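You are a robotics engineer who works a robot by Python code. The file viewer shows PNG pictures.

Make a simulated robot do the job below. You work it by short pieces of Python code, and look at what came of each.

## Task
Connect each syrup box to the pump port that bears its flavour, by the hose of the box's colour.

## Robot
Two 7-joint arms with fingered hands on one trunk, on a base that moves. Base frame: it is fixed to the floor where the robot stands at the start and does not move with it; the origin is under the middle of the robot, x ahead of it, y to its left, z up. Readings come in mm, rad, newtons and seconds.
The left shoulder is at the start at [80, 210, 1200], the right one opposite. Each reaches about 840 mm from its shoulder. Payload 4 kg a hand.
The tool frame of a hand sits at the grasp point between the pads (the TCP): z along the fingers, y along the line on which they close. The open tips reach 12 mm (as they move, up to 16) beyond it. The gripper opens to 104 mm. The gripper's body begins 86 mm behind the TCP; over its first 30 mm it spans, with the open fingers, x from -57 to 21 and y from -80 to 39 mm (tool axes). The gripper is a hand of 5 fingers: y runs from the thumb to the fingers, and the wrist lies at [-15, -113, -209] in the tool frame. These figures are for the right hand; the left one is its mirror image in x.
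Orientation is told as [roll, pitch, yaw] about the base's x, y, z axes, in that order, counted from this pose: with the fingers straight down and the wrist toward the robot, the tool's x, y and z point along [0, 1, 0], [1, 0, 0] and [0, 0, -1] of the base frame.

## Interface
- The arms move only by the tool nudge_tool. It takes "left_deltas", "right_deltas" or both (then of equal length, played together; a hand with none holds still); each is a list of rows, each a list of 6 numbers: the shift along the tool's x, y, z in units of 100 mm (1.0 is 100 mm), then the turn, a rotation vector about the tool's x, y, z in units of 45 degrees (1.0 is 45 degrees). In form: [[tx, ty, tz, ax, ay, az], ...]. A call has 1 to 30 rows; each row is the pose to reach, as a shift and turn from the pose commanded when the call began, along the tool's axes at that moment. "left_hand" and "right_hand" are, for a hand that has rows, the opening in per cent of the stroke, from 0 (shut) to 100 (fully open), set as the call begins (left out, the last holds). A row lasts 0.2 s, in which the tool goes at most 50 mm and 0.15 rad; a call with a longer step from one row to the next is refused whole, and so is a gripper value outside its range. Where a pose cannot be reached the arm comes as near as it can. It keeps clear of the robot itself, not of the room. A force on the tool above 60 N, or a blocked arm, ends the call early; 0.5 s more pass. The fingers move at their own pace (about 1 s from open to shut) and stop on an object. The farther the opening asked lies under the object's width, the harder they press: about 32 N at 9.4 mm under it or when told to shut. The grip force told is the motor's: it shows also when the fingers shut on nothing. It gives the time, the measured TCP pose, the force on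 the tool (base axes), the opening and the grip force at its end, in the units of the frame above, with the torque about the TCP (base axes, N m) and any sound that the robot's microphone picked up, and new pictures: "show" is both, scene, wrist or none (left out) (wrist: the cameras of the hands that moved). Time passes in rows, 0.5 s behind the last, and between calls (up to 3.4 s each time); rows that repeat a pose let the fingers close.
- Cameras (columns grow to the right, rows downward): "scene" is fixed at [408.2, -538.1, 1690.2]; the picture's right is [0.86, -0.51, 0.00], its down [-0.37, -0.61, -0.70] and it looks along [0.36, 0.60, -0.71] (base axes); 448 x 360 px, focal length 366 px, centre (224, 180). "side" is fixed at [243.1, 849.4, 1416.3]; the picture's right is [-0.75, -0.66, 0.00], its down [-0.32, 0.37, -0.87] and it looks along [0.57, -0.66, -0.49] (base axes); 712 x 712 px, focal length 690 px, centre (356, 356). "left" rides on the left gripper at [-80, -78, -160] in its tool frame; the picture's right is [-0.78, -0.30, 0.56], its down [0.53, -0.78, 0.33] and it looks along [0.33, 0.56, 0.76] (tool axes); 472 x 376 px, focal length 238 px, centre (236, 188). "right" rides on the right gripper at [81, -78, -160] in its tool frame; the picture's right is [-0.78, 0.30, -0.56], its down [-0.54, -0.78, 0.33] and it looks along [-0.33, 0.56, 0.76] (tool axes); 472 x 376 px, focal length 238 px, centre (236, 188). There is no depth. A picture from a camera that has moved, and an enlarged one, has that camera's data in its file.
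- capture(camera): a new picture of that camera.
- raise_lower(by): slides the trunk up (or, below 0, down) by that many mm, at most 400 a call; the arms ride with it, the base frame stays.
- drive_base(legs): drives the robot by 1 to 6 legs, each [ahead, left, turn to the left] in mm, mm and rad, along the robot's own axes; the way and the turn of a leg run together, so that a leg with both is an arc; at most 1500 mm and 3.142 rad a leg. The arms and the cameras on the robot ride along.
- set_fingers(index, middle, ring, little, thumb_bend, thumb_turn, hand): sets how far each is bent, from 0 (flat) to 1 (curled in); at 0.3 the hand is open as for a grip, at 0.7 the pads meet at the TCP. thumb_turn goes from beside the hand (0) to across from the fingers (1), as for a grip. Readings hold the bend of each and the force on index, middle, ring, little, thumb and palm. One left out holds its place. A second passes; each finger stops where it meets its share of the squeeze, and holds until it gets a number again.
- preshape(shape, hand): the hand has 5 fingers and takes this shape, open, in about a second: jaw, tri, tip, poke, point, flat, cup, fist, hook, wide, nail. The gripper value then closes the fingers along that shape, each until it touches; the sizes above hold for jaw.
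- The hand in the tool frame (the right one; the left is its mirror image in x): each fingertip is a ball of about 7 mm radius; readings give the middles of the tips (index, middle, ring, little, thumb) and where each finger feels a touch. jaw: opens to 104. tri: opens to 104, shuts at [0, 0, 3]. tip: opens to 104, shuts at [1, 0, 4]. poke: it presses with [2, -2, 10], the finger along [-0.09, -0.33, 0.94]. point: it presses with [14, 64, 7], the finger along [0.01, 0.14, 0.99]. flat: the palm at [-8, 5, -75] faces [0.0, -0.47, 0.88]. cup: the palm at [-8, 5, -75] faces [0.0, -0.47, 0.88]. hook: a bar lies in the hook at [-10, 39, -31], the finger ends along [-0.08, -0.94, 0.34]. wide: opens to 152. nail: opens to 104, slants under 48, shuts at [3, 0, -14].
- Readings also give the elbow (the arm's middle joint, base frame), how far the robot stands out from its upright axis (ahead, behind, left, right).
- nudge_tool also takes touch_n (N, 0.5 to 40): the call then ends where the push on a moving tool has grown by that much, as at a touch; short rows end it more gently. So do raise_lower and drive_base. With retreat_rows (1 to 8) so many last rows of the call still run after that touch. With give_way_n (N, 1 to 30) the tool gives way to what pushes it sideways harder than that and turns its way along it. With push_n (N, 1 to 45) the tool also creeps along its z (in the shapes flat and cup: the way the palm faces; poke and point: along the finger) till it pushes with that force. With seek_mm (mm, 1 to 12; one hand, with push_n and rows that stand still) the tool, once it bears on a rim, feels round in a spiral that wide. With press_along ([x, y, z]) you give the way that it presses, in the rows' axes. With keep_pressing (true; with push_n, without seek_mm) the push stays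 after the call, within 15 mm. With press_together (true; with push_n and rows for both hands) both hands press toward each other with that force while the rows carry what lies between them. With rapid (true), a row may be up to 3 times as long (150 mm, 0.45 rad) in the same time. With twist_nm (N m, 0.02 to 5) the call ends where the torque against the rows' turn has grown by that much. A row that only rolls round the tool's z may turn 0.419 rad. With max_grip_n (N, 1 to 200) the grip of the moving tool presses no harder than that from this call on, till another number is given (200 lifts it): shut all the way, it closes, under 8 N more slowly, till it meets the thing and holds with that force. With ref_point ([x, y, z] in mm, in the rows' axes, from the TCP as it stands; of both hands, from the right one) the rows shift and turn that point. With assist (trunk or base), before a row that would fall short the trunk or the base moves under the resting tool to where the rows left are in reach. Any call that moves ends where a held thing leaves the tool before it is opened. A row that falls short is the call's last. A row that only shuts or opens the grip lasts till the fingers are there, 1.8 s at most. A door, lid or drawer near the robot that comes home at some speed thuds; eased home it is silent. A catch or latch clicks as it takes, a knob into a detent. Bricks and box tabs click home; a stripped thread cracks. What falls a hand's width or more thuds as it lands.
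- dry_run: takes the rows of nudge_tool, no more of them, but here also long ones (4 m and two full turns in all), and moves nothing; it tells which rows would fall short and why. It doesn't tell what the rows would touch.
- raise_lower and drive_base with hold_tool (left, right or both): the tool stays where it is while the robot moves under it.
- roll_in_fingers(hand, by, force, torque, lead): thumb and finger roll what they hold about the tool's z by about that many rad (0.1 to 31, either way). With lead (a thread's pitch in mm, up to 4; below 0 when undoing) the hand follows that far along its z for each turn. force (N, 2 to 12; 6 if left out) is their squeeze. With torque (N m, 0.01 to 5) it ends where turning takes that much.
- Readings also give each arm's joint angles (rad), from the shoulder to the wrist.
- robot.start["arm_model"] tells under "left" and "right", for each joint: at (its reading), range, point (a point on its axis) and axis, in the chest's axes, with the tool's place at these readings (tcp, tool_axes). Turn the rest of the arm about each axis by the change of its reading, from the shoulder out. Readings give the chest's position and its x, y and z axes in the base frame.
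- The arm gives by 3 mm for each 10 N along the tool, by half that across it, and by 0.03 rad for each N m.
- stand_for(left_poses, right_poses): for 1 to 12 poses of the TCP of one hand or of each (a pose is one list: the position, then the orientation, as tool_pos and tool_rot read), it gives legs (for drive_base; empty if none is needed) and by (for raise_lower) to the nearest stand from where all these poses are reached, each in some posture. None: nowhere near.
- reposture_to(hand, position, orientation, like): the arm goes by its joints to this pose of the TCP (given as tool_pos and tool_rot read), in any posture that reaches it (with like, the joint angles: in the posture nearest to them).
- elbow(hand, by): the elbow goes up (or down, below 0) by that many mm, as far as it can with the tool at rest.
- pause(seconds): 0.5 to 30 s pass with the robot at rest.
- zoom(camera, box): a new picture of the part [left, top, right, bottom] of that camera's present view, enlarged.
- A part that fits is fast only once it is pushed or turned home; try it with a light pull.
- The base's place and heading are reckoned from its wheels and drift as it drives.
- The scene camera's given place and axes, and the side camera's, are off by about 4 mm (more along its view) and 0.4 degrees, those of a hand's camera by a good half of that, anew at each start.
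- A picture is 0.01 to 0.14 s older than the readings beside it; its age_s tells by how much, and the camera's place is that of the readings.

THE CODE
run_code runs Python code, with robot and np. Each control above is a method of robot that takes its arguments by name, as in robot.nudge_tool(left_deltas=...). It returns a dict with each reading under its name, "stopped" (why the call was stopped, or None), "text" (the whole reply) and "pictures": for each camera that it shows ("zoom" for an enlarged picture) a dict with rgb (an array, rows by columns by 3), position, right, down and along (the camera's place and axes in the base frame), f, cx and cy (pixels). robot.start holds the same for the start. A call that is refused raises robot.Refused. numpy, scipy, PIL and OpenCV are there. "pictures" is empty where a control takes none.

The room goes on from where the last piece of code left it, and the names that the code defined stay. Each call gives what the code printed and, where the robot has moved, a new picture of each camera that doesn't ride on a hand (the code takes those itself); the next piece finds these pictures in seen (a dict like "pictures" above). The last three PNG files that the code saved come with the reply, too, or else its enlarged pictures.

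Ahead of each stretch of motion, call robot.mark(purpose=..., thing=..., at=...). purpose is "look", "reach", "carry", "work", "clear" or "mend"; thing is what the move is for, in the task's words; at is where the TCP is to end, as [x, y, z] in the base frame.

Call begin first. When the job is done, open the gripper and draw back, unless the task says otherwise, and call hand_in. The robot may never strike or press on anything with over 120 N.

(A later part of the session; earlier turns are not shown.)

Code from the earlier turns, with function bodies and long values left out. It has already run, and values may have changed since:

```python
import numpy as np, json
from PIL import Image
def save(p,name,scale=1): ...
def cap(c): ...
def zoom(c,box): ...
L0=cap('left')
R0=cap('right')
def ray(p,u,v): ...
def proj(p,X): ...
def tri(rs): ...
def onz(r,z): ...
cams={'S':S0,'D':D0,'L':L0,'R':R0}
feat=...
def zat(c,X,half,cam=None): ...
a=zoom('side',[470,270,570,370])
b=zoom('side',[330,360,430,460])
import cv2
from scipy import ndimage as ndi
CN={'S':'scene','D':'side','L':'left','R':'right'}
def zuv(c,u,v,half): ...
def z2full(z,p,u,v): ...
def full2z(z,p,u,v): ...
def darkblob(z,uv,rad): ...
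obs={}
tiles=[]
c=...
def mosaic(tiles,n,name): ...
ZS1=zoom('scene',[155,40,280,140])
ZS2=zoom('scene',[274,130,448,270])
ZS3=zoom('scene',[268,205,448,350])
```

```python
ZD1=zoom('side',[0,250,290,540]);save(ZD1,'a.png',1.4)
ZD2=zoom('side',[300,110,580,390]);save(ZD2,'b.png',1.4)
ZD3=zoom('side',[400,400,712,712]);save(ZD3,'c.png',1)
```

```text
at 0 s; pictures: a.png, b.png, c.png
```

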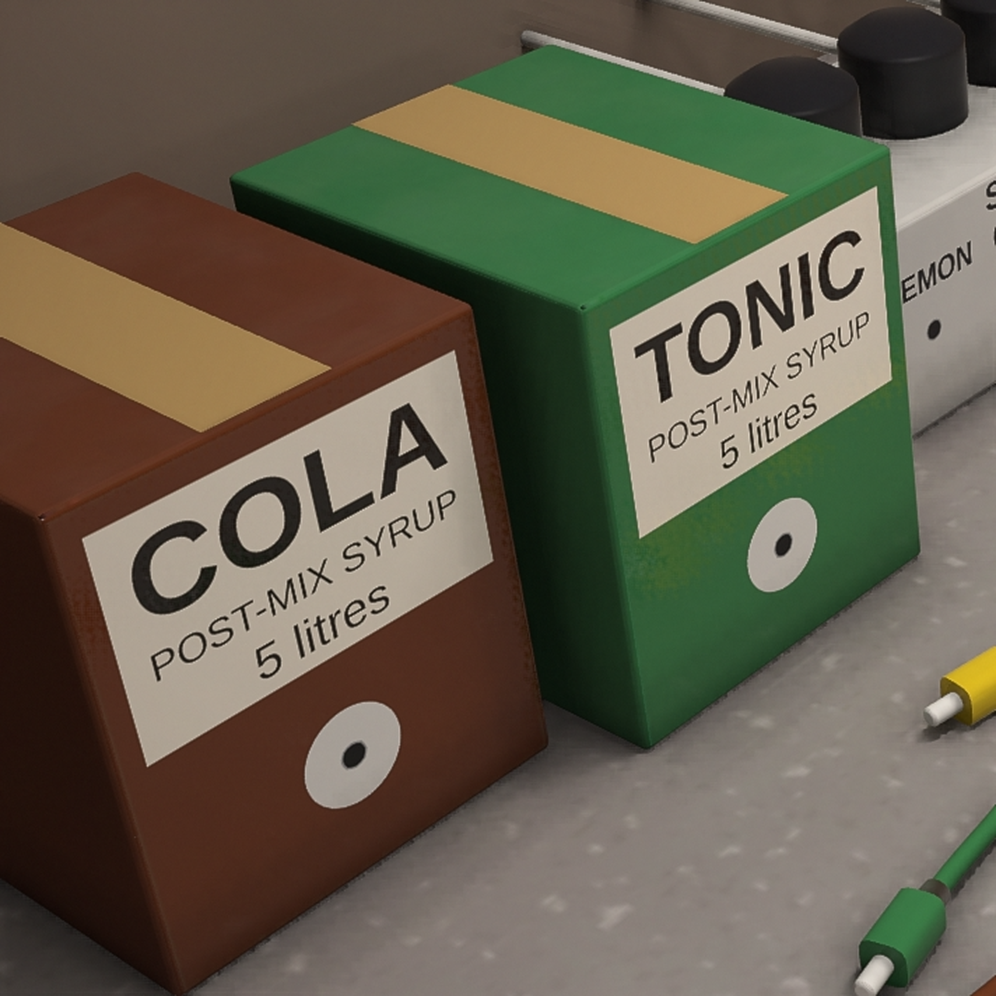

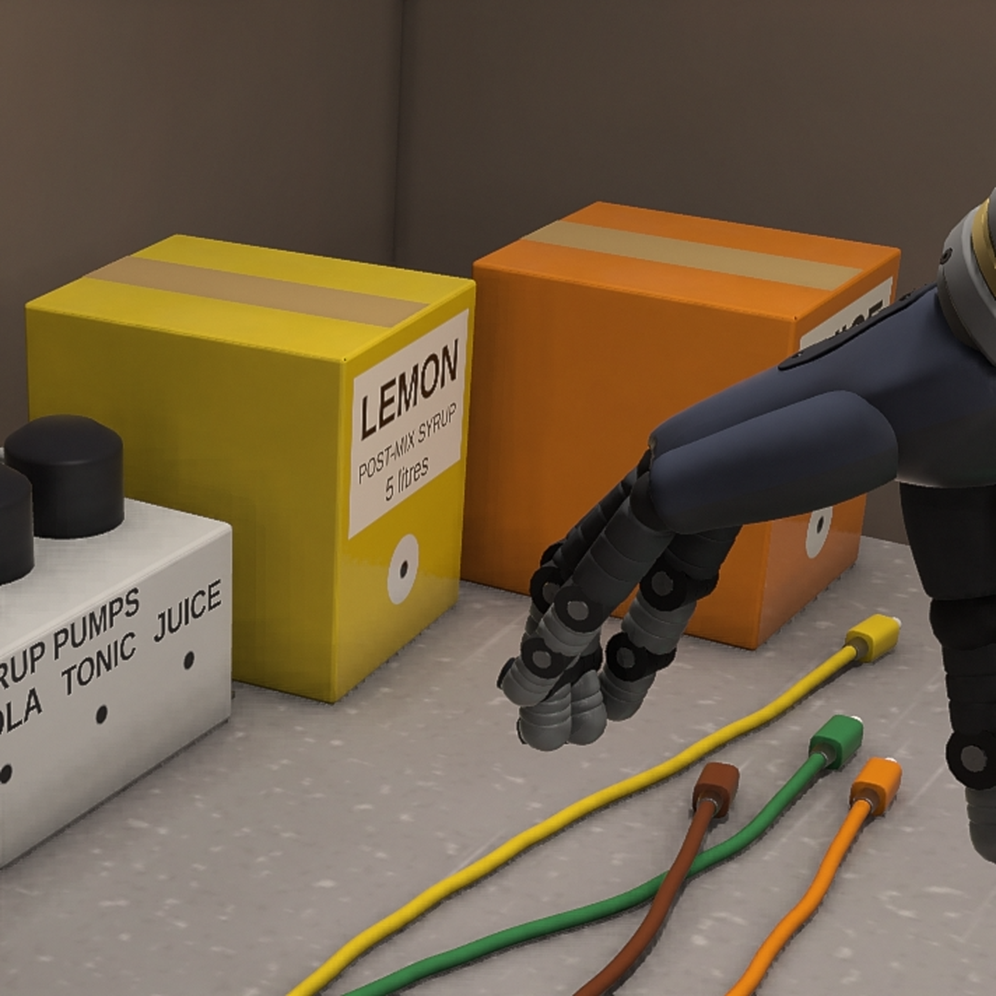

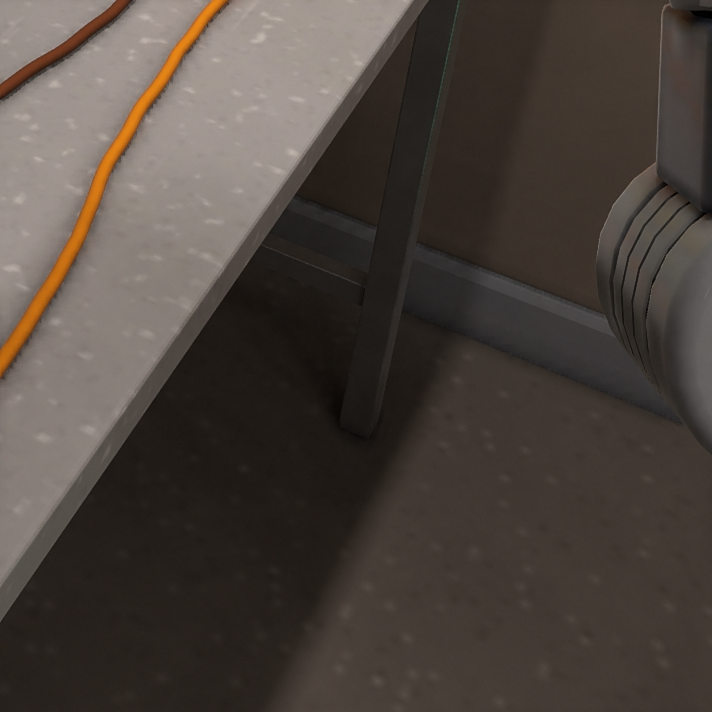

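```python
man={}
def add(z,c,sc,d):
    for k,(u,v) in d.items(): man.setdefault(k,{})[c]=z2full(z,cams[c],u/sc,v/sc)
add(ZS1,'S',2,{'cola_lTL':(108,194),'cola_lBL':(126,341),'cola_tFL':(157,202),'cola_tFR':(209,239),
 'tonic_lTL':(251,361),'tonic_lTR':(427,487),'tonic_lBR':(431,642),'tonic_lBL':(262,508),'tonic_tFL':(306,373),'tonic_tFR':(369,417),'tonic_tBL':(615,243),'tonic_tBR':(681,282),'cola_tBL':(452,93),'cola_tBR':(508,128)})
add(ZS2,'S',2,{'lemon_lTL':(246,239),'lemon_lTR':(490,392),'lemon_lBR':(445,505),'lemon_lBL':(218,351),'lemon_tFL':(333,264),'lemon_tFR':(416,316),'lemon_tBL':(536,95),'lemon_tBR':(620,142)})
add(ZS3,'S',2,{'juice_lTL':(360,271),'juice_lTR':(650,513),'juice_lBR':(582,606),'juice_lBL':(321,371),'juice_tFL':(463,323),'juice_tFR':(566,407),'juice_tBL':(716,93),'juice_tBR':(817,164)})
sc=996/712
add(ZD1,'D',sc,{'cola_lTL':(82,540),'cola_lTR':(455,351),'cola_lBR':(493,559),'cola_lBL':(147,767),'cola_tFL':(200,432),'cola_tFR':(331,368),
 'tonic_lTL':(610,330),'tonic_lTR':(876,186),'tonic_lBR':(891,379),'tonic_lBL':(640,538),'tonic_tFL':(695,243),'tonic_tFR':(790,195),'tonic_tBL':(352,125),'tonic_tBR':(449,85)})
add(ZD2,'D',sc,{'lemon_lTL':(354,377),'lemon_lTR':(468,309),'lemon_lBR':(460,459),'lemon_lBL':(349,539),'lemon_tFL':(392,327),'lemon_tFR':(431,304),'lemon_tBL':(84,277),'lemon_tBR':(130,255),
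 'juice_tFL':(830,290),'juice_tFR':(862,269),'juice_tBL':(520,239),'juice_tBR':(555,221),'juice_lTL':(802,337),'juice_lTR':(892,277)})
fake=lambda p:p
add(L0,'L',2,{'tonic_lTL':(323,250),'tonic_lTR':(412,154),'tonic_lBR':(461,205),'tonic_lBL':(371,288),'tonic_tFL':(340,208),'tonic_tFR':(369,176),'tonic_tBL':(306,140),'tonic_tBR':(331,110),'cola_tFL':(237,303),'cola_tFR':(259,275),'cola_tBL':(222,219),'cola_tBR':(242,197)})
add(R0,'R',2,{'lemon_lTL':(577,1),'lemon_lTR':(670,94),'lemon_lBR':(608,151),'lemon_lBL':(519,72),'juice_lTL':(712,233),'juice_lTR':(787,307),'juice_lBL':(636,276),'juice_tFL':(759,260),'juice_tFR':(780,281)})
def corner(c,p,uv,half=None,win=12):
    half=half or {'scene':37,'side':59,'left':39,'right':39}[c]
    z=zuv(c,*uv,half); q=full2z(z,p,*uv)
    g=cv2.GaussianBlur(cv2.cvtColor(z['rgb'],cv2.COLOR_RGB2GRAY).astype(np.float32),(0,0),1.0)
    pt=np.array([[q-.5]],np.float32)
    try: r=cv2.cornerSubPix(g,pt,(win,win),(1,1),(3,50,0.01))[0,0]+.5
    except Exception: r=q
    im=z['rgb'].copy();im=np.pad(im,((40,40),(40,40),(0,0)))
    t=im[int(r[1]):int(r[1])+80,int(r[0]):int(r[0])+80].copy();t[39:42,39:42]=(255,0,0)
    return z2full(z,p,*r),t
tiles=[]
for k in man:
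    obs[k]={}
    for c,uv in man[k].items():
        r,t=corner(CN[c],cams[c],uv)
        if np.linalg.norm(r-uv)>1.2: print('moved',k,c,r-uv)
        obs[k][c]=r;tiles.append(t)
mosaic(tiles,12,'m.png')
```

```text
moved cola_tFL L [-1.3  0.8]
moved tonic_lTL S [-1.2 -0.1]
moved tonic_tFR L [1.2 0.7]
moved tonic_tBL L [ 0.  -1.3]
moved cola_tBL L [-0.2  1.5]
moved lemon_lTR D [ 1.6 -0. ]
moved lemon_lBL R [-0.8  1.8]
moved lemon_tFL S [-0.8  1.2]
moved lemon_tFR S [-0.9  1.2]
moved lemon_tFR D [0.4 1.5]
moved juice_lBL R [-0.9  1.5]
moved juice_tFL S [-1.4  0.9]
moved juice_tFR S [-1.6  0.9]
at 0 s; pictures: m.png
```

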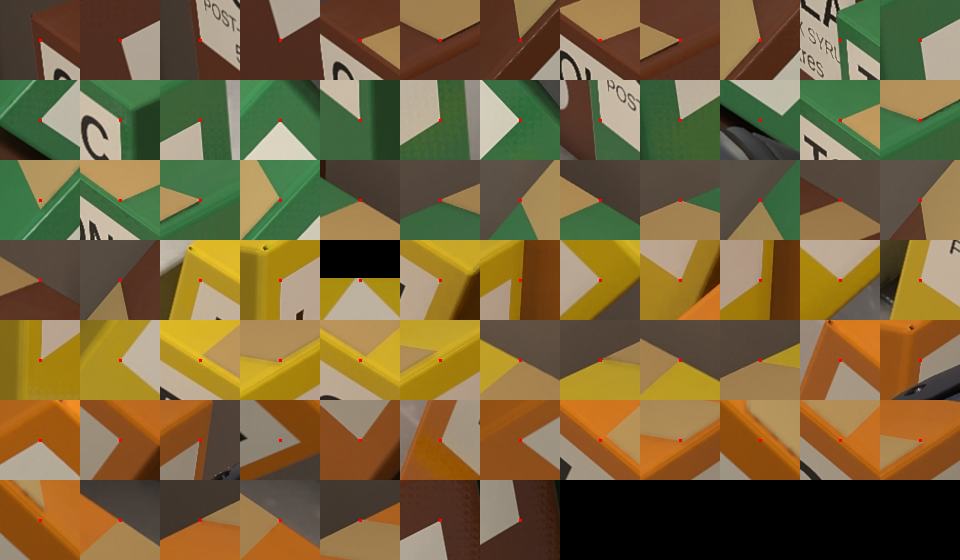

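```python
from scipy.spatial.transform import Rotation as Rot
from scipy.optimize import least_squares
bad=[('tonic_lBL','L'),('tonic_tFL','L'),('lemon_tFL','D'),('lemon_tFR','D'),('juice_lTR','R'),('juice_tFL','D'),('juice_tFL','R'),('juice_tFR','D'),('juice_tFR','R'),('juice_tFL','S'),('juice_tFR','S'),('lemon_tBL','D')]
for k,c in bad: obs[k].pop(c,None)
def corr(p,x):
    "x: shift (3, camera axes) and turn (3, camera axes, rad)"
    B=np.array([p['right'],p['down'],p['along']],float).T
    U,_,Vt=np.linalg.svd(B);B=U@Vt
    q=dict(p);q['position']=np.array(p['position'])+B@x[:3]
    B2=B@Rot.from_rotvec(x[3:6]).as_matrix()
    q['right'],q['down'],q['along']=B2.T
    return q
BX=['cola','tonic','lemon','juice'];PP=['p_lemon','p_cola','p_tonic','p_juice']
def world(w):
    W={};zp,lw,lt,lb,tw,th,t0,t1,lo=w[16:25]
    for i,b in enumerate(BX):
        x,y,a=w[3*i:3*i+3];n=np.array([np.cos(a),np.sin(a),0]);l=np.array([-np.sin(a),np.cos(a),0]);e=np.array([0,0,1.]);o=np.array([x,y,zp])
        W[b+'_box']=o
        for nm,s in(('L',1),('R',-1)):
            W[f'{b}_lT{nm}']=o+s*lw*l+lt*e+lo*n;W[f'{b}_lB{nm}']=o+s*lw*l+lb*e+lo*n
            W[f'{b}_tF{nm}']=o+s*tw*l+th*e+t0*n;W[f'{b}_tB{nm}']=o+s*tw*l+th*e+t1*n
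    x,y,a,sp=w[12:16];l=np.array([-np.sin(a),np.cos(a),0])
    for i,k in enumerate(PP): W[k]=np.array([x,y,w[25]])+(1.5-i)*sp*l
    return W
w0=np.array([887,562,.1,877,384,.1,978,-162,.1,839,-371,.1,974,116,.127,75,902,60,120,45,20,135,0,190,0,902.])
sig={'S':np.r_[2.5,2.5,4,[0.005]*3],'D':np.r_[2.5,2.5,4,[0.005]*3],'L':np.r_[1.5,1.5,2.3,[0.003]*3],'R':np.r_[1.5,1.5,2.3,[0.003]*3]}
def res(x,det=False):
    W=world(x[24:]);r=[];D_=[]
    for i,c in enumerate('SDLR'):
        q=corr(cams[c],x[6*i:6*i+6])
        for k in obs:
            if c in obs[k]:
                e=proj(q,W[k])-obs[k][c];s=0.1 if ('box' in k or k.startswith('p_')) else 0.2
                r+=list(e/s);D_.append((k,c,e))
        r+=list(x[6*i:6*i+6]/sig[c])
    return D_ if det else np.array(r)
sol=least_squares(res,np.r_[np.zeros(24),w0],loss='soft_l1',x_scale='jac')
x=sol.x;CC={c:x[6*i:6*i+6] for i,c in enumerate('SDLR')};wbest=x[24:];W0=world(wbest)
for c in CC: print(c,CC[c][:3],np.round(np.degrees(CC[c][3:]),2).tolist())
for k in [b+'_box' for b in BX]+PP: print(k,W0[k])
print('yaws',np.degrees(wbest[[2,5,8,11,14]]),'geom',wbest[15:])
print([(k,c,np.round(e,2).tolist()) for k,c,e in res(x,True) if np.linalg.norm(e)>.45])
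print(np.sqrt(np.mean([e@e for k,c,e in res(x,True)])))
cov=np.linalg.inv(sol.jac.T@sol.jac);print(np.sqrt(np.diag(cov))[24:])
```

```text
S [ 1.9 -0.  -0.1] [-0.1, -0.11, 0.42]
D [-1.7  0.3  1.7] [-0.11, -0.09, -0.05]
L [ 1.3  0.8 -4.4] [-0.11, 0.27, 0.07]
R [-0.3 -1.  -0.7] [0.12, -0.01, 0.06]
cola_box [889.4 564.1 897.4]
tonic_box [878.6 384.3 897.4]
lemon_box [ 981.1 -163.3  897.4]
juice_box [ 842.2 -371.4  897.4]
p_lemon [962.7 226.8 897.3]
p_cola [972.1 152.3 897.3]
p_tonic [981.6  77.8 897.3]
p_juice [991.1   3.3 897.3]
yaws [ 6.7  7.3 11.2  7.5  7.2] geom [ 75.1 897.4  69.  127.1  41.2  24.  140.5   2.2 188.7   0.4 897.3]
[('tonic_lTL', 'S', [0.95, -0.19]), ('lemon_tFL', 'S', [0.27, -0.8]), ('lemon_tFR', 'S', [0.77, -0.52]), ('lemon_lTR', 'D', [-1.36, -0.23]), ('lemon_lTL', 'R', [-0.29, -0.68])]
0.2515954341004127
[2.4 2.3 0.  2.3 1.8 0.  2.6 1.8 0.  2.4 2.2 0.  2.5 1.6 0.  0.3 2.1 0.3 0.5 0.2 0.1 0.5 0.3 0.7 0.2 2.1]
at 0 s; pictures: none, as the robot has not moved
```

```python
from scipy.spatial import ConvexHull
GEO=dict(a=9.5,Lb=30.,Lp=16.,rp=4.,ex=4.5)
th=np.linspace(0,2*np.pi,48,endpoint=False)
def parts(G):
    c,s=np.cos(th),np.sin(th);e=G['ex']
    r=G['a']/(np.abs(c)**e+np.abs(s)**e)**(1/e)
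    ring=lambda x,r:np.c_[np.full(len(th),x),r*c,r*s]
    h=G['Lb']/2
    return {'body':np.vstack([ring(-h,r),ring(h,r)]),
            'pin':np.vstack([ring(h,G['rp']),ring(h+G['Lp']-1.3,G['rp']),ring(h+G['Lp'],G['rp']-1.1)]),
            'fer':np.vstack([ring(-h,6.3),ring(-h-10,5.4),ring(-h-20,4)])}
def pR(q): return Rot.from_euler('xyz',[q[5],-q[4],q[3]]).as_matrix()   # q: x,y,z,yaw,elev,roll
def inside(poly,pt,m=0): return cv2.pointPolygonTest(poly.astype(np.float32),(float(pt[0]),float(pt[1])),True)>m
def samples(z,C,R,G,step=4):
    P=parts(G);U={k:proj(z,v@R.T+C) for k,v in P.items()}
    Hh={k:ConvexHull(u).vertices for k,u in U.items()}
    cl=R.T@(z['position']-C);front=cl[0]>G['Lb']/2
    out=[]
    for k in('body','pin'):
        h=Hh[k];u=U[k];cen=u[h].mean(0);acc=0
        for i,j in zip(h,np.roll(h,-1)):
            d=u[j]-u[i];L=np.linalg.norm(d)
            if L<1e-6: continue
            n=np.array([d[1],-d[0]])/L
            if n@(u[i]-cen)<0:n=-n
            while acc<L:
                t=acc/L;pt=u[i]+t*d;acc+=step
                if k=='body':
                    if front and inside(U['pin'][Hh['pin']],pt,-2):continue
                    if cl[0]<-G['Lb']/2 and inside(U['fer'][Hh['fer']],pt,-2):continue
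                else:
                    if not front and inside(U['body'][Hh['body']],pt,-2):continue
                out.append((k,i,j,t,n,pt))
            acc-=L
    return out
def findedges(z,sm,rng,mask=None):
    if 'lab' not in z: z['lab']=cv2.GaussianBlur(cv2.cvtColor(z['rgb'].astype(np.float32)/255,cv2.COLOR_RGB2LAB),(0,0),1.0)
    im=z['lab'];H,W=im.shape[:2];ss=np.arange(-rng,rng+.01,.5);out=[]
    for k,i,j,t,n,pt in sm:
        if not(rng<pt[0]<W-rng-1 and rng<pt[1]<H-rng-1):continue
        if mask is not None and mask(pt,k):continue
        xy=pt[None]+ss[:,None]*n-.5
        v=np.stack([ndi.map_coordinates(im[...,c],[xy[:,1],xy[:,0]],order=1) for c in range(3)],1)
        g=np.gradient(v,axis=0)
        if k=='body': m=np.linalg.norm(g*[0.35,1,1],axis=1)
        else: m=np.sqrt(np.maximum(-g[:,0],0)**2+g[:,1]**2+g[:,2]**2)
        mw=m*np.exp(-.5*(ss/rng)**2);b=int(np.argmax(mw[1:-1]))+1
        if m[b]<0.6:continue
        den=m[b-1]-2*m[b]+m[b+1];o=np.clip(0.5*(m[b-1]-m[b+1])/den,-1,1) if den<0 else 0
        out.append((k,i,j,t,n,pt+n*(ss[b]+.5*o)))
    return out
def eres(z,E,C,R,P):
    if not E: return np.zeros(0)
    X=np.array([P[k][i]*(1-t)+P[k][j]*t for k,i,j,t,n,e in E])@R.T+C
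    N=np.array([e[4] for e in E]);T=np.array([e[5] for e in E])
    return ((proj(z,X)-T)*N).sum(1)
def drawplug(z,C,R,G,size=240,E=None):
    im=z['rgb'].copy();P=parts(G)
    c=proj(z,C+R[:,0]*6);ext=max(np.abs(proj(z,np.vstack([P['body'],P['pin']])@R.T+C)-c).max()*1.3,20)
    s=size/(2*ext);M=np.array([[s,0,size/2-s*(c[0]-.5)-.5],[0,s,size/2-s*(c[1]-.5)-.5]])
    t=cv2.warpAffine(im,M,(size,size),flags=cv2.INTER_CUBIC)
    for k in('body','pin'):
        u=proj(z,P[k]@R.T+C);u=u[ConvexHull(u).vertices]
        cv2.polylines(t,[np.round(((u-c)*s+size/2-.5)*16).astype(np.int32)],True,(0,255,255) if k=='body' else (255,0,255),1,cv2.LINE_AA,4)
    return t
HALF={'scene':37,'side':59,'left':39,'right':39}
def zc(c,X,half=None,base=None):
    p=base or cams[c];u,v=proj(corr(p,CC[c]),X)
    return corr(zuv(CN[c],u,v,half or HALF[CN[c]]),CC[c])
# rough start poses
yaw0={'yA':92,'gA':112,'bA':100,'oA':115,'yB':-85,'gB':-75,'bB':-62,'oB':-75}
hosept={'yA':{'S':(475/2.5,392/2.5)},'gA':{'S':(405/2.5,365/2.5)},'bA':{'S':(342/2.5,342/2.5)},'oA':{'S':(275/2.5,397/2.5)},'yB':{'S':(772/2.5,765/2.5)},'gB':{'S':(652/2.5,690/2.5)},'bB':{'S':(615/2.5,622/2.5)},'oB':{'S':(600/2.5,684/2.5)}}
camsC={c:corr(cams[c],CC[c]) for c in cams}
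Q={};PZ={}
for k in yaw0:
    X,e=tri([ray(camsC[c],*uv) for c,uv in feat[k].items()])
    h=onz(ray(camsC['S'],*hosept[k]['S']),X[2]);c0=onz(ray(camsC['S'],*feat[k]['S']),X[2]);d=c0-h
    Q[k]=np.r_[X,np.arctan2(d[1],d[0]),0,0];print(k,X,np.round(e,1),np.degrees(Q[k][3]))
    PZ[k]={c:zc(c,X) for c in feat[k]}
gk=['a','Lb','Lp','rp','ex'];K=list(Q)
for it,rg in enumerate([2.5,2,1.5,1,.8,.6]):
    EE={}
    for k in K:
        for c,z in PZ[k].items():
            ppm=z['f']/np.linalg.norm(Q[k][:3]-z['position'])
            EE[k,c]=(findedges(z,samples(z,Q[k][:3],pR(Q[k]),GEO,step=1.5*ppm),max(rg*ppm,2.5)),ppm)
    def f(v):
        G=dict(zip(gk,v[:5]));P=parts(G);r=[]
        for n,k in enumerate(K):
            q=v[5+6*n:11+6*n];R=pR(q)
            for c,z in PZ[k].items(): r.append(eres(z,EE[k,c][0],q[:3],R,P)/EE[k,c][1]/.25)
            r.append([q[4]/.05,q[5]/.05])
        r.append([(v[4]-4.5)/.5])
        return np.concatenate(r)
    s=least_squares(f,np.r_[[GEO[g] for g in gk],np.concatenate([Q[k] for k in K])],loss='soft_l1',x_scale='jac',max_nfev=12)
    GEO=dict(zip(gk,s.x[:5]));Q={k:s.x[5+6*n:11+6*n] for n,k in enumerate(K)}
print(GEO)
for k in K: print(k,Q[k][:3],np.degrees(Q[k][3:]))
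mosaic([drawplug(z,Q[k][:3],pR(Q[k]),GEO,200) for k in K for z in PZ[k].values()],6,'m.png')
```

```text
yA [794.8 359.6 858.7] [0.5 0.8 0.3] 81.45105497282728
gA [715.7 472.1 858.5] [1.5 0.8 1.8] 108.68335457454326
bA [670.6 567.9 859.1] [0.9 0.9] 94.53002959364773
oA [544.9 501.7 859. ] [0.2 0.2] 100.3543844911719
yB [ 784.5 -333.9  857.7] [0.1 0.1] -90.33463334592044
gB [ 736.1 -204.9  859. ] [1.4 1.6 2.3] -83.19741779042396
bB [ 754.4 -117.3  860.7] [0.2 1.1 1. ] -73.17833042431684
oB [ 698.3 -173.7  858.9] [0.9 0.1 1. ] -76.49215005454825
code12:6: RuntimeWarning: divide by zero encountered in power
  r=G['a']/(np.abs(c)**e+np.abs(s)**e)**(1/e)
code12:6: RuntimeWarning: divide by zero encountered in divide
  r=G['a']/(np.abs(c)**e+np.abs(s)**e)**(1/e)
code12:7: RuntimeWarning: invalid value encountered in multiply
  ring=lambda x,r:np.c_[np.full(len(th),x),r*c,r*s]
{'a': np.float64(8.872129396260908), 'Lb': np.float64(27.44787554569378), 'Lp': np.float64(13.600342016553574), 'rp': np.float64(3.9529396163766943), 'ex': np.float64(3.828392242434684)}
yA [796.  359.3 856.5] [88.4 -0.4 -1.2]
gA [716.5 472.5 856.5] [109.2  -0.3  -1.5]
bA [670.9 567.3 856.3] [95.1 -0.5 -2.9]
oA [545.1 502.  856.4] [102.4  -0.8  -0.3]
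yB [ 784.2 -334.1  856.5] [-91.4   0.9   0.7]
gB [ 736.7 -205.4  856.3] [-83.6   1.2   1.6]
bB [ 754.4 -117.5  857.6] [-69.5  -5.1   3.3]
oB [ 698.2 -174.2  856.3] [-77.2  -0.3   1. ]
at 0 s; pictures: m.png
```

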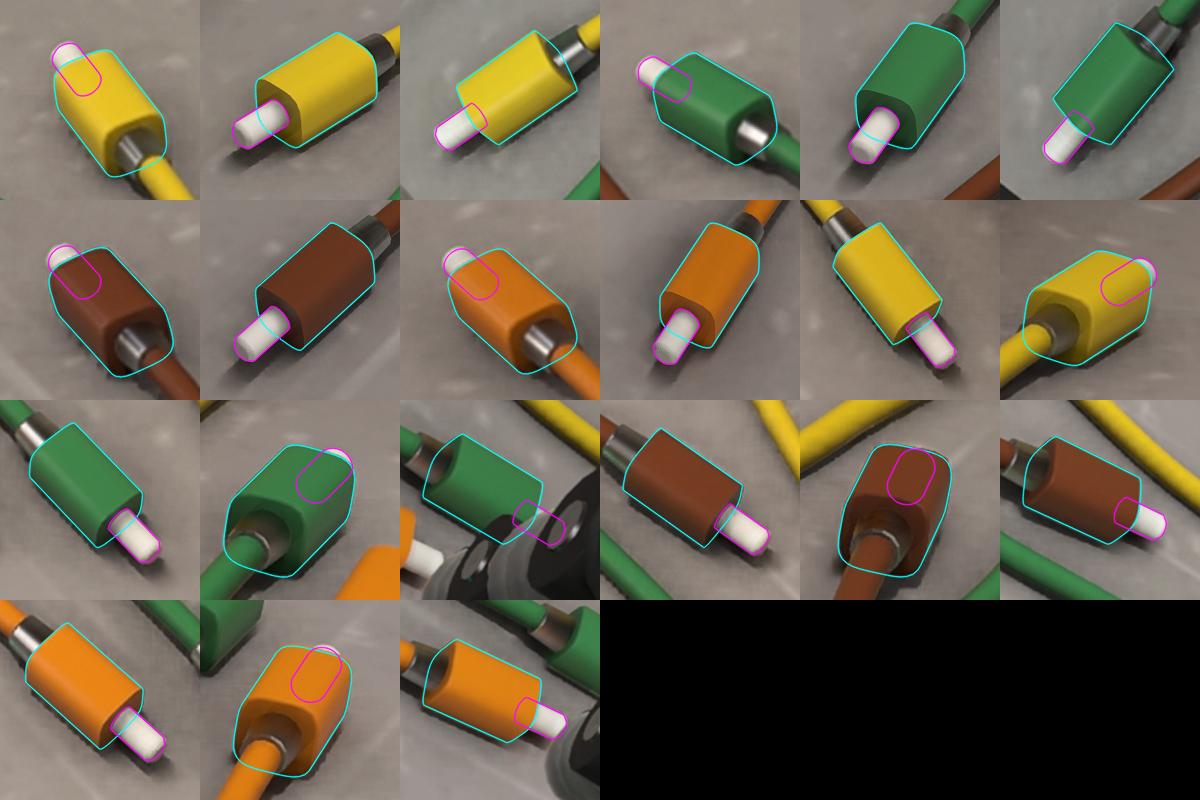

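```python
ZT=847.4
GEO=dict(a=8.95,Lb=27.7,Lp=13.9,rp=3.97,ex=3.85)
for c,uv in [('S',(185/2.5,349/2.5)),('S',(612/2.5,898/2.5)),('D',(659,287)),('D',(378,711)),('D',(0,562)),('L',(380/2,686/2)),('L',(943/2,316/2)),('R',(0,278/2)),('S',(1000/2.5,898/2.5))]:
    print(c,onz(ray(camsC[c],*uv),ZT))
print('legs',onz(ray(camsC['D'],558,590),0),onz(ray(camsC['L'],636/2,590/2),0),onz(ray(camsC['R'],355/2,545/2),0))
print('base corner (floor, 200, 300)',[onz(ray(camsC['R'],72/2,722/2),h) for h in (0,200,300)])
AM=robot.start['arm_model']
def fk(side,q,full=False):
    m=AM[side];R=np.eye(3);t=np.zeros(3);pts=[];axs=[]
    for i in range(7):
        p=np.array(m['point'][i]);a=np.array(m['axis'][i]);a=a/np.linalg.norm(a)
        pts.append(R@p+t);axs.append(R@a)
        Ri=Rot.from_rotvec(a*(q[i]-m['at'][i])).as_matrix()
        t=t+R@(p-Ri@p);R=R@Ri
    P=R@np.array(m['tcp'])+t;T=R@np.array(m['tool_axes']).T
    return (P,T,np.array(pts),np.array(axs)) if full else (P,T)
R00=np.array([[0,1,0],[1,0,0],[0,0,-1.]]).T
def rpy2R(r): return Rot.from_euler('xyz',r).as_matrix()@R00
def R2rpy(R): return Rot.from_matrix(R@R00.T).as_euler('xyz')
for s in('left','right'):
    P,T,pts,axs=fk(s,np.array(robot.start[s+'_joint angles']),True);print(P,np.round(T,2).tolist());print(pts)
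    print('in tool',(pts-P)@T)
    print(np.linalg.norm(pts[3]-pts[1]),np.linalg.norm(pts[5]-pts[3]))
a=zoom('right',[0,280,120,376]);save(a,'a.png')
```

```text
S [477.6 639.4 847.4]
S [ 590.5 -317.9  847.4]
D [ 625.7 -516.   847.4]
D [474.3 558.  847.4]
D [894.9 696.2 847.4]
L [480.3 644.2 847.4]
L [550.9  54.6 847.4]
R [544.7  89.6 847.4]
S [ 878.8 -493.4  847.4]
legs [ 676.5 -442.3    0. ] [544.  582.2   0. ] [ 672.3 -449.6    0. ]
base corner (floor, 200, 300) [array([ 221.6, -117.1,    0. ]), array([ 256.5, -107.5,  200. ]), array([ 273.9, -102.7,  300. ])]
[502.5 308.  -73.3] [[-0.0, 1.0, 0.01], [1.0, 0.0, 0.0], [0.0, 0.01, -1.0]]
[[  76.5  208.9   70.5]
 [  76.7  209.     0.5]
 [ 138.4  264.5  -34.4]
 [ 271.2  396.1 -132. ]
 [ 298.1  364.6  -43.2]
 [ 387.7  322.8  135.3]
 [ 430.2  322.8   79.6]]
in tool [[ -98.6 -425.2 -146.4]
 [ -98.6 -425.4  -76.4]
 [ -43.2 -363.8  -41.2]
 [  88.3 -231.5   57.3]
 [  56.8 -204.2  -31.3]
 [  15.  -113.5 -209.3]
 [  14.9  -71.3 -153.4]]
300.6957940820372 300.62097707236734
[ 499.9 -144.2 -169.4] [[-0.0, 1.0, 0.0], [1.0, 0.0, 0.0], [0.0, 0.0, -1.0]]
[[  76.5 -211.1   70.1]
 [  76.7 -211.     0.1]
 [ 136.1 -195.8  -65.8]
 [ 259.7 -162.1 -233.3]
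 [ 288.4 -163.7 -139.6]
 [ 385.9 -159.3   39.6]
 [ 428.2 -159.3  -16.2]]
in tool [[ -66.6 -422.9 -240.5]
 [ -66.5 -422.8 -170.5]
 [ -51.4 -363.6 -104.4]
 [ -17.9 -240.3   63.4]
 [ -19.5 -211.4  -30.3]
 [ -15.  -113.5 -209.2]
 [ -15.   -71.3 -153.3]]
300.6528390473902 300.69255124356596
at 0 s; pictures: a.png
```

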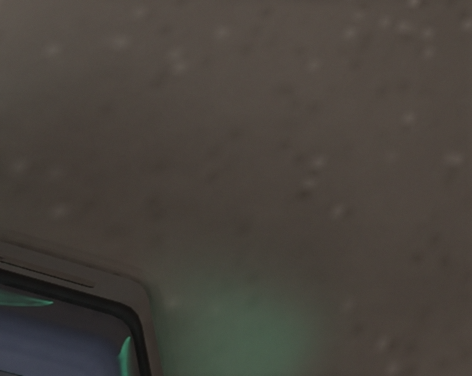

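```python
A0=np.radians(7.2);NU=np.array([np.cos(A0),np.sin(A0),0]);NV=np.array([-np.sin(A0),np.cos(A0),0]);EZ=np.array([0,0,1.])
def uv(X): return np.array([X@NU,X@NV,X[2]])
for k in [b+'_box' for b in BX]+PP: print(k,uv(W0[k]))
for k in Q: print(k,uv(Q[k][:3]))
def handR(side,yaw,lean,roll,elev=0):
    "plug axis heading yaw on the index side; lean back; roll>0 puts the wrist more upright"
    s=1 if side=='right' else -1
    a=np.array([np.cos(yaw)*np.cos(elev),np.sin(yaw)*np.cos(elev),np.sin(elev)])
    l=np.array([-np.sin(yaw),np.cos(yaw),0]);up=np.cross(a,l)
    z=-up*np.cos(lean)+a*np.sin(lean);x=s*(a*np.cos(lean)+up*np.sin(lean));y=np.cross(z,x)
    return Rot.from_rotvec(a*roll*s).as_matrix()@np.c_[x,y,z]
print(np.round(handR('right',0,0,0.5)@[-15,-113,-209]),np.round(handR('left',0,0,.5)@[15,-113,-209]))
def ik(side,P,T,q0,it=60,qref=None):
    lo,hi=np.array(AM[side]['range']).T;q=np.clip(np.array(q0,float),lo,hi)
    for n in range(it):
        p,t,pts,axs=fk(side,q,True)
        e=np.r_[(P-p)/300,Rot.from_matrix(T@t.T).as_rotvec()]
        if np.linalg.norm(e)<1e-3 and n>0:break
        J=np.vstack([np.cross(axs,p-pts).T/300,axs.T])
        dq=J.T@np.linalg.solve(J@J.T+1e-3*np.eye(6),e)
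        m=np.abs(dq).max();dq*=min(1,.3/m) if m>0 else 1
        q=np.clip(q+dq,lo,hi)
    return q,np.linalg.norm(e)
def tochest(st,P,T):
    x,y,a,h=st;Rz=Rot.from_euler('z',a).as_matrix()
    return Rz.T@(P-np.array([x,y,1200+h]))-[4,0,0],Rz.T@T
LEAN=np.radians(15)
jobs={'yB':('left','lemon_box',11.2,28),'bB':('left','p_cola',7.2,10),'gB':('left','p_tonic',7.2,10),'oB':('left','juice_box',7.5,10),
      'yA':('right','p_lemon',7.2,28),'gA':('right','tonic_box',7.3,15),'bA':('right','cola_box',6.7,15),'oA':('right','p_juice',7.2,10)}
def poses(k):
    side,port,a,roll=jobs[k];a=np.radians(a);n=np.array([np.cos(a),np.sin(a),0])
    q=Q[k].copy()
    if k=='oA': q[:2]=[600,250];q[3]=np.radians(108)
    return [(q[:3],handR(side,q[3],LEAN,0)),(W0[port]-n*13,handR(side,a,LEAN,np.radians(roll)))]
for k in jobs:
    s=1 if jobs[k][0]=='right' else -1
    print(k,[uv(P+T@[-15*s,-113,-209]) for P,T in poses(k)])
z=zoom('scene',[0,20,130,150]);save(z,'a.png',2)
z=zoom('scene',[20,190,220,350]);save(z,'b.png',2)
z=zoom('side',[420,40,712,380]);save(z,'c.png',1.3)
```

```text
cola_box [953.1 448.2 897.4]
tonic_box [919.9 271.2 897.4]
lemon_box [ 952.9 -284.9  897.4]
juice_box [ 789.  -474.1  897.4]
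p_lemon [983.5 104.4 897.3]
p_cola [983.6  29.3 897.3]
p_tonic [983.6 -45.8 897.3]
p_juice [ 983.7 -120.9  897.3]
yA [834.7 256.7 856.5]
gA [770.1 378.9 856.5]
bA [736.8 478.8 856.3]
oA [603.7 429.7 856.4]
yB [ 736.1 -429.8  856.5]
gB [ 705.1 -296.1  856.3]
bB [ 733.8 -211.1  857.6]
oB [ 670.8 -260.4  856.3]
[-15.  -1. 238.] [-15.   1. 238.]
yB [array([ 634.7, -345. , 1054.5]), array([ 872. , -297.4, 1125.3])]
bB [array([ 608. , -170.4, 1055.6]), array([ 902. ,  -47.6, 1112. ])]
gB [array([ 593. , -226. , 1054.3]), array([ 902. , -122.7, 1112. ])]
oB [array([ 551.7, -203.2, 1054.3]), array([ 707.8, -551.4, 1112. ])]
yA [array([ 712.6,  206.1, 1054.5]), array([ 901.9,  111.2, 1125.2])]
gA [array([ 673.8,  288.4, 1054.5]), array([ 838.2,  329. , 1117.9])]
bA [array([ 621.4,  414.3, 1054.3]), array([ 872. ,  506.8, 1117.9])]
oA [array([ 528.5,   84.3, 1054.4]), array([ 902.1,  -44. , 1112. ])]
at 0 s; pictures: a.png, b.png, c.png
```

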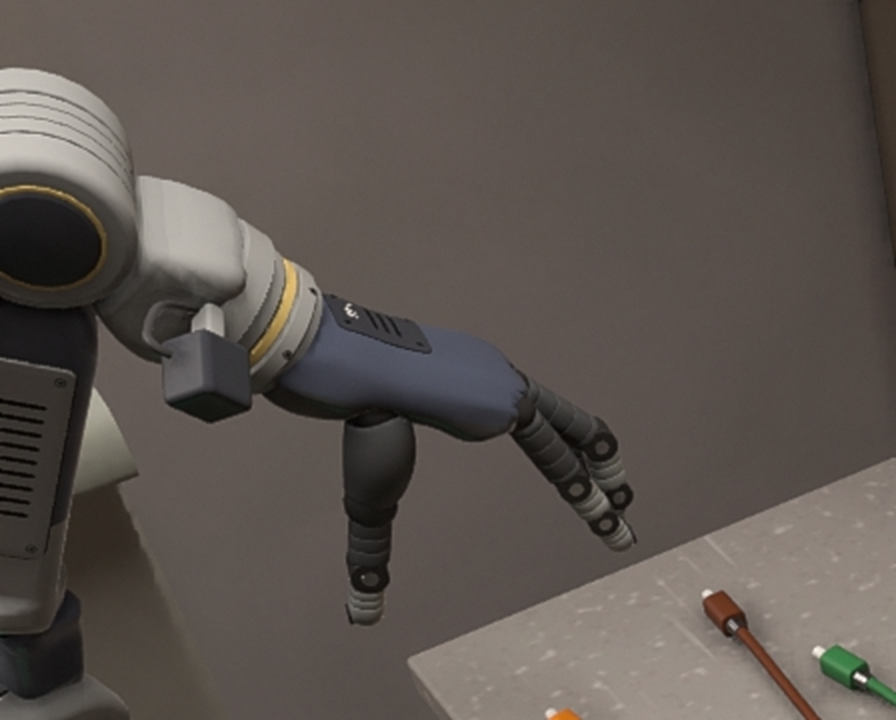

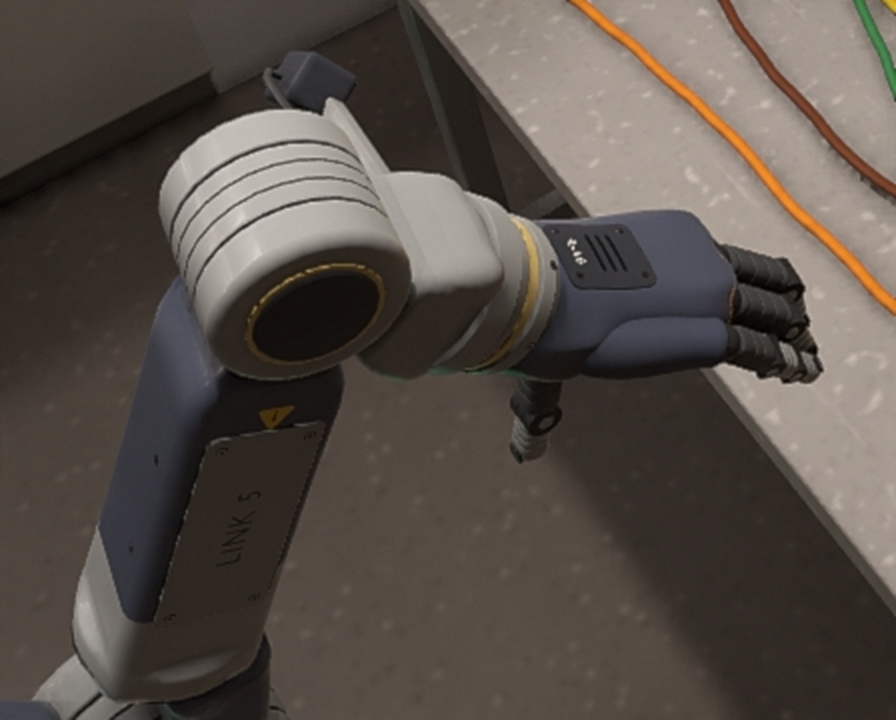

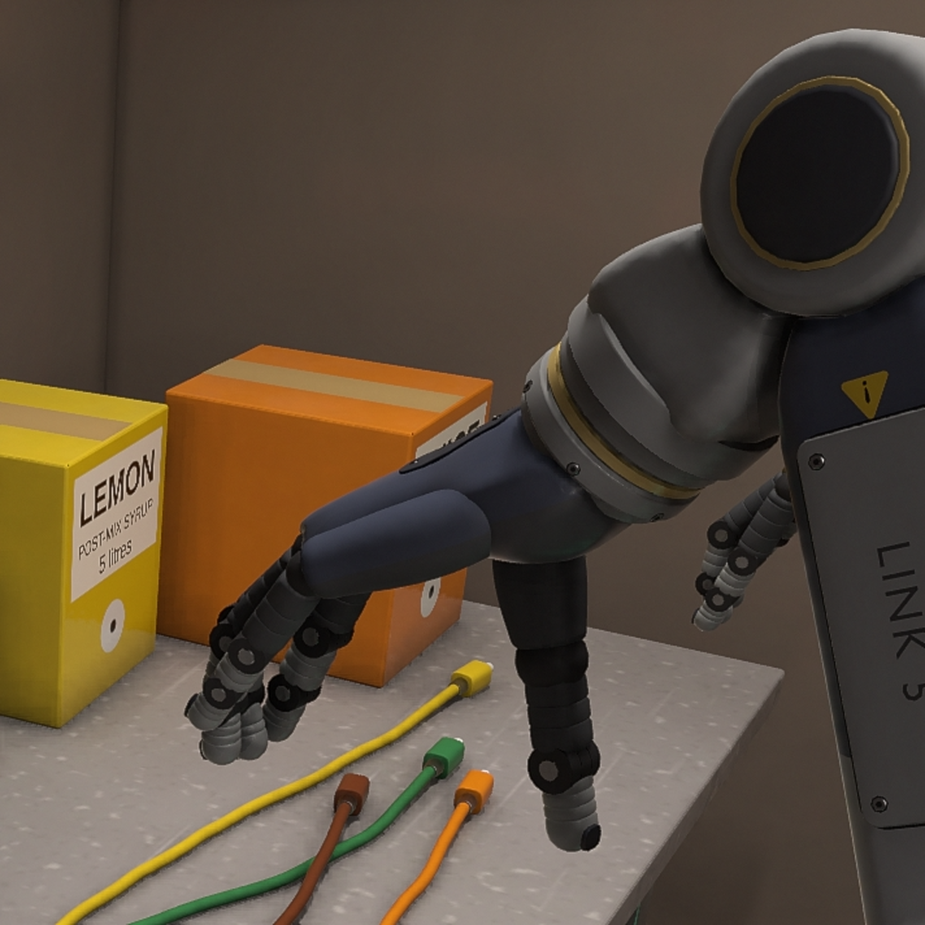

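```python
def ortho(c,ur=(540,1010),vr=(-560,600),s=1.0,z=ZT+4,grid=50,tiles=3):
    "top view: u up, v to the left"
    us=np.arange(ur[1],ur[0],-1/s);vs=np.arange(vr[1],vr[0],-1/s)
    UU,VV=np.meshgrid(us,vs,indexing='ij');X=UU[...,None]*NU+VV[...,None]*NV+z*EZ
    X=X.reshape(-1,3);base=corr(cap(CN[c]),CC[c]);U=proj(base,X);H,W=base['rgb'].shape[:2]
    out=np.zeros((len(X),3),np.uint8)
    lo=np.maximum(U.min(0),0);hi=np.minimum(U.max(0),[W,H])
    xs=np.linspace(lo[0],hi[0],tiles+1);ys=np.linspace(lo[1],hi[1],tiles+1)
    for i in range(tiles):
        for j in range(tiles):
            m=(U[:,0]>=xs[i])&(U[:,0]<xs[i+1])&(U[:,1]>=ys[j])&(U[:,1]<ys[j+1])
            if not m.any():continue
            zz=corr(zoom(CN[c],[max(int(xs[i])-2,0),max(int(ys[j])-2,0),min(int(xs[i+1])+3,W),min(int(ys[j+1])+3,H)]),CC[c])
            w=proj(zz,X[m])-.5
            out[m]=np.stack([ndi.map_coordinates(zz['rgb'][...,k],[w[:,1],w[:,0]],order=1,mode='nearest') for k in range(3)],1)
    im=np.ascontiguousarray(out.reshape(len(us),len(vs),3))
    for u in range(int(np.ceil(ur[0]/grid))*grid,ur[1],grid):
        y=int((ur[1]-u)*s);im[y:y+1,::4]=255;cv2.putText(im,str(u),(0,y-2),0,.35,(255,255,255))
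    for v in range(int(np.ceil(vr[0]/grid))*grid,vr[1],grid):
        x=int((vr[1]-v)*s);im[::4,x:x+1]=255;cv2.putText(im,str(v),(x+1,im.shape[0]-3),0,.35,(255,255,255))
    return im
Image.fromarray(ortho('S')).save('a.png')
Image.fromarray(ortho('S',(620,830),(-520,-100),2.5,tiles=2)).save('b.png')
```

```text
at 0 s; pictures: a.png, b.png
```

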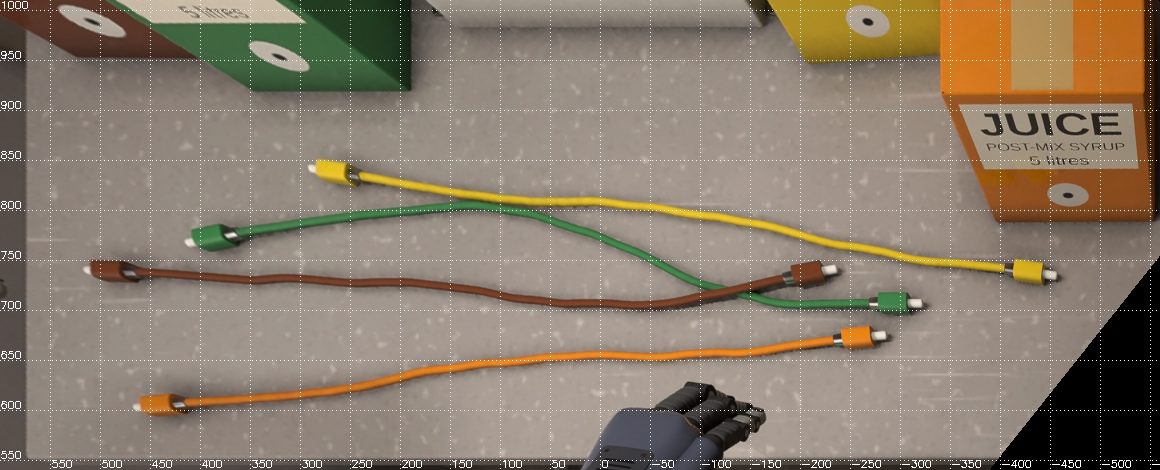

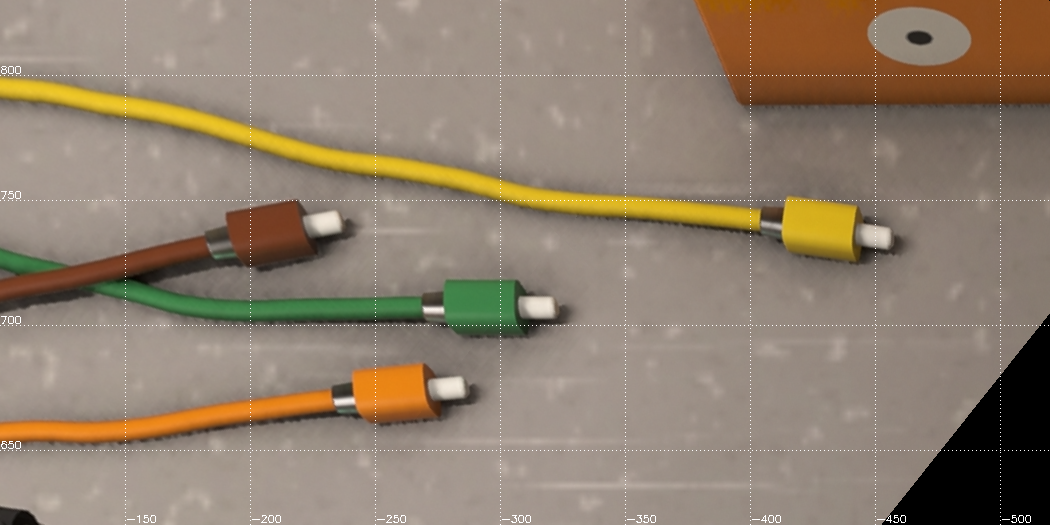

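```python
print('right wall',uv(onz(ray(camsC['D'],584,541),0)),uv(onz(ray(camsC['D'],695,584),0)))
print('left cabinet',uv(onz(ray(camsC['S'],0,617/2.5),0)),uv(onz(ray(camsC['S'],168/2.5,527/2.5),0)))
def swivel_family(side,P,T,q0,n=14):
    "postures along the elbow circle, from q0 in both directions"
    q,e=ik(side,P,T,q0,150)
    if e>2e-3: return []
    out=[q]
    for sg in(1,-1):
        qq=q.copy();prev=None
        for i in range(n):
            p,t,pts,axs=fk(side,qq,True);J=np.vstack([np.cross(axs,p-pts).T/300,axs.T]);nv=np.linalg.svd(J)[2][-1]
            if prev is None: nv=nv*sg*np.sign(nv[2])
            elif nv@prev<0:nv=-nv
            prev=nv;q2,e=ik(side,P,T,qq+.25*nv,10)
            if e>2e-3 or np.linalg.norm(q2-qq)<.03:break
            qq=q2;out.append(qq)
    return out
def margin(side,q):
    lo,hi=np.array(AM[side]['range']).T
    m=np.minimum(q-lo,hi-q);m[3]=min(q[3]-.35,hi[3]-q[3]);return m.min()
def stand(u,v,hd,h):
    X=u*NU+v*NV;return (X[0],X[1],A0+np.radians(hd),h)
def evalst(st,keys,verbose=False):
    worst=9
    for k in keys:
        side=jobs[k][0];s=1 if side=='left' else -1
        for P,T in poses(k):
            Pc,Tc=tochest(st,P,T);best=(-9,None)
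            for q in swivel_family(side,Pc,Tc,np.array([0.3,.4,0,1.2,0,-1.2,0]),6):
                el=fk(side,q,True)[2][3];m=min(margin(side,q),(el[2]+1200+st[3]-ZT-90)/150,(s*el[1]-120)/100)
                if m>best[0]:best=(m,q,el)
            if verbose: print(k,round(best[0],2),None if best[1] is None else (np.round(best[1],2).tolist(),best[2]))
            worst=min(worst,best[0])
    return worst
import time;t0=time.time()
print(evalst(stand(280,-330,-15,80),['yB','bB','gB','oB'],True),time.time()-t0)
print(evalst(stand(280,350,15,80),['yA','gA','bA','oA'],True),time.time()-t0)
```

```text
right wall [ 615.6 -734.5    0. ] [ 324.4 -743.6    0. ]
left cabinet [  80.3 1097.3    0. ] [ 470.6 1115.3    0. ]
yB 0.36 ([0.71, 0.28, -1.4, 1.67, -0.07, -1.12, 0.98], array([ 125.7,  276.3, -288.4]))
yB 0.41 ([0.35, 0.9, -0.89, 1.0, 0.4, -1.6, 2.39], array([ 285.8,  302.3, -194.5]))
bB 0.51 ([-0.93, -0.44, 0.77, 1.97, 0.01, -1.01, 0.89], array([ -17.2,  313.4, -265.4]))
bB 0.52 ([0.36, 0.82, 0.25, 0.87, -0.59, -1.33, 1.42], array([ 272.3,  276.2, -217.8]))
gB 0.47 ([-1.07, -0.38, 0.68, 1.97, -0.03, -1.02, 0.85], array([   5.3,  314.1, -272. ]))
gB 0.58 ([-0.02, 0.88, 0.77, 0.93, -0.97, -1.28, 1.42], array([ 298.1,  190.1, -202.1]))
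oB 0.49 ([-0.8, -0.53, 0.42, 2.07, -0.14, -0.98, 0.99], array([ -44.4,  323.6, -249.7]))
oB 0.08 ([-0.28, 1.0, -1.07, 0.87, 0.47, -1.92, 2.9], array([ 319.5,  158.7, -169.6]))
0.08299417737587289 0.14755964279174805
yA 0.31 ([1.11, 0.2, -1.13, 1.65, 0.1, -1.06, 0.56], array([  84.1, -265.2, -295.5]))
yA 0.6 ([0.01, 0.92, 0.84, 0.95, -0.72, -1.38, 1.32], array([ 307.4, -198.3, -192.2]))
gA 0.3 ([0.98, 0.14, -1.26, 1.7, 0.12, -1.06, 0.45], array([  82.5, -252.1, -297.7]))
gA 0.34 ([-0.27, 0.67, 0.3, 1.14, -0.63, -1.67, 1.87], array([ 241.1, -159.1, -246.2]))
bA 0.53 ([0.43, 0.5, -1.45, 1.58, -0.09, -1.28, 1.49], array([ 199. , -288.1, -263.5]))
bA -0.17 ([-0.38, 1.2, 0.08, 0.18, -0.52, -1.47, 2.39], array([ 329. , -107.5, -126.4]))
oA 0.48 ([-0.08, -0.64, 0.53, 2.09, 0.77, -0.99, -0.36], array([-115.3, -216.8, -231.2]))
oA 0.28 ([0.91, 1.04, -0.85, 0.63, 0.25, -1.21, 1.58], array([ 219.7, -420.1, -161.8]))
-0.1658382522669546 0.3094363212585449
at 0 s; pictures: none, as the robot has not moved
```

```python
import itertools
def scan(keys,us,vs,hds,hs):
    out=[]
    for u,v,hd,h in itertools.product(us,vs,hds,hs):
        out.append((round(evalst(stand(u,v,hd,h),keys),2),u,v,hd,h))
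    out.sort(reverse=True);return out
t0=time.time()
o=scan(['yB','bB','gB','oB'],[280],[-330,-380,-430],[0,-12,-25],[0,80,160]);print(o[:12],time.time()-t0)
o=scan(['yA','gA','bA','oA'],[280],[330,400,470],[0,12,25],[0,80,160]);print(o[:12],time.time()-t0)
```

```text
[(np.float64(0.21), 280, -380, -25, 160), (np.float64(0.2), 280, -330, -25, 160), (np.float64(0.16), 280, -430, -25, 160), (np.float64(0.12), 280, -330, -12, 80), (np.float64(0.1), 280, -380, -12, 160), (np.float64(0.04), 280, -380, -12, 80), (np.float64(0.02), 280, -430, -12, 80), (np.float64(0.0), 280, -330, -25, 80), (np.float64(-0.01), 280, -330, -12, 160), (np.float64(-0.11), 280, -380, 0, 80), (np.float64(-0.11), 280, -430, -12, 160), (np.float64(-0.14), 280, -430, 0, 80)] 6.366018056869507
[(np.float64(0.2), 280, 400, 25, 80), (np.float64(0.19), 280, 330, 25, 80), (np.float64(-0.01), 280, 400, 12, 80), (np.float64(-0.15), 280, 400, 12, 0), (np.float64(-0.2), 280, 400, 25, 160), (np.float64(-0.2), 280, 330, 25, 160), (np.float64(-0.23), 280, 330, 25, 0), (np.float64(-0.25), 280, 400, 25, 0), (-9, 280, 470, 25, 160), (-9, 280, 470, 25, 80), (-9, 280, 470, 25, 0), (-9, 280, 470, 12, 160)] 12.260380744934082
at 0 s; pictures: none, as the robot has not moved
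```

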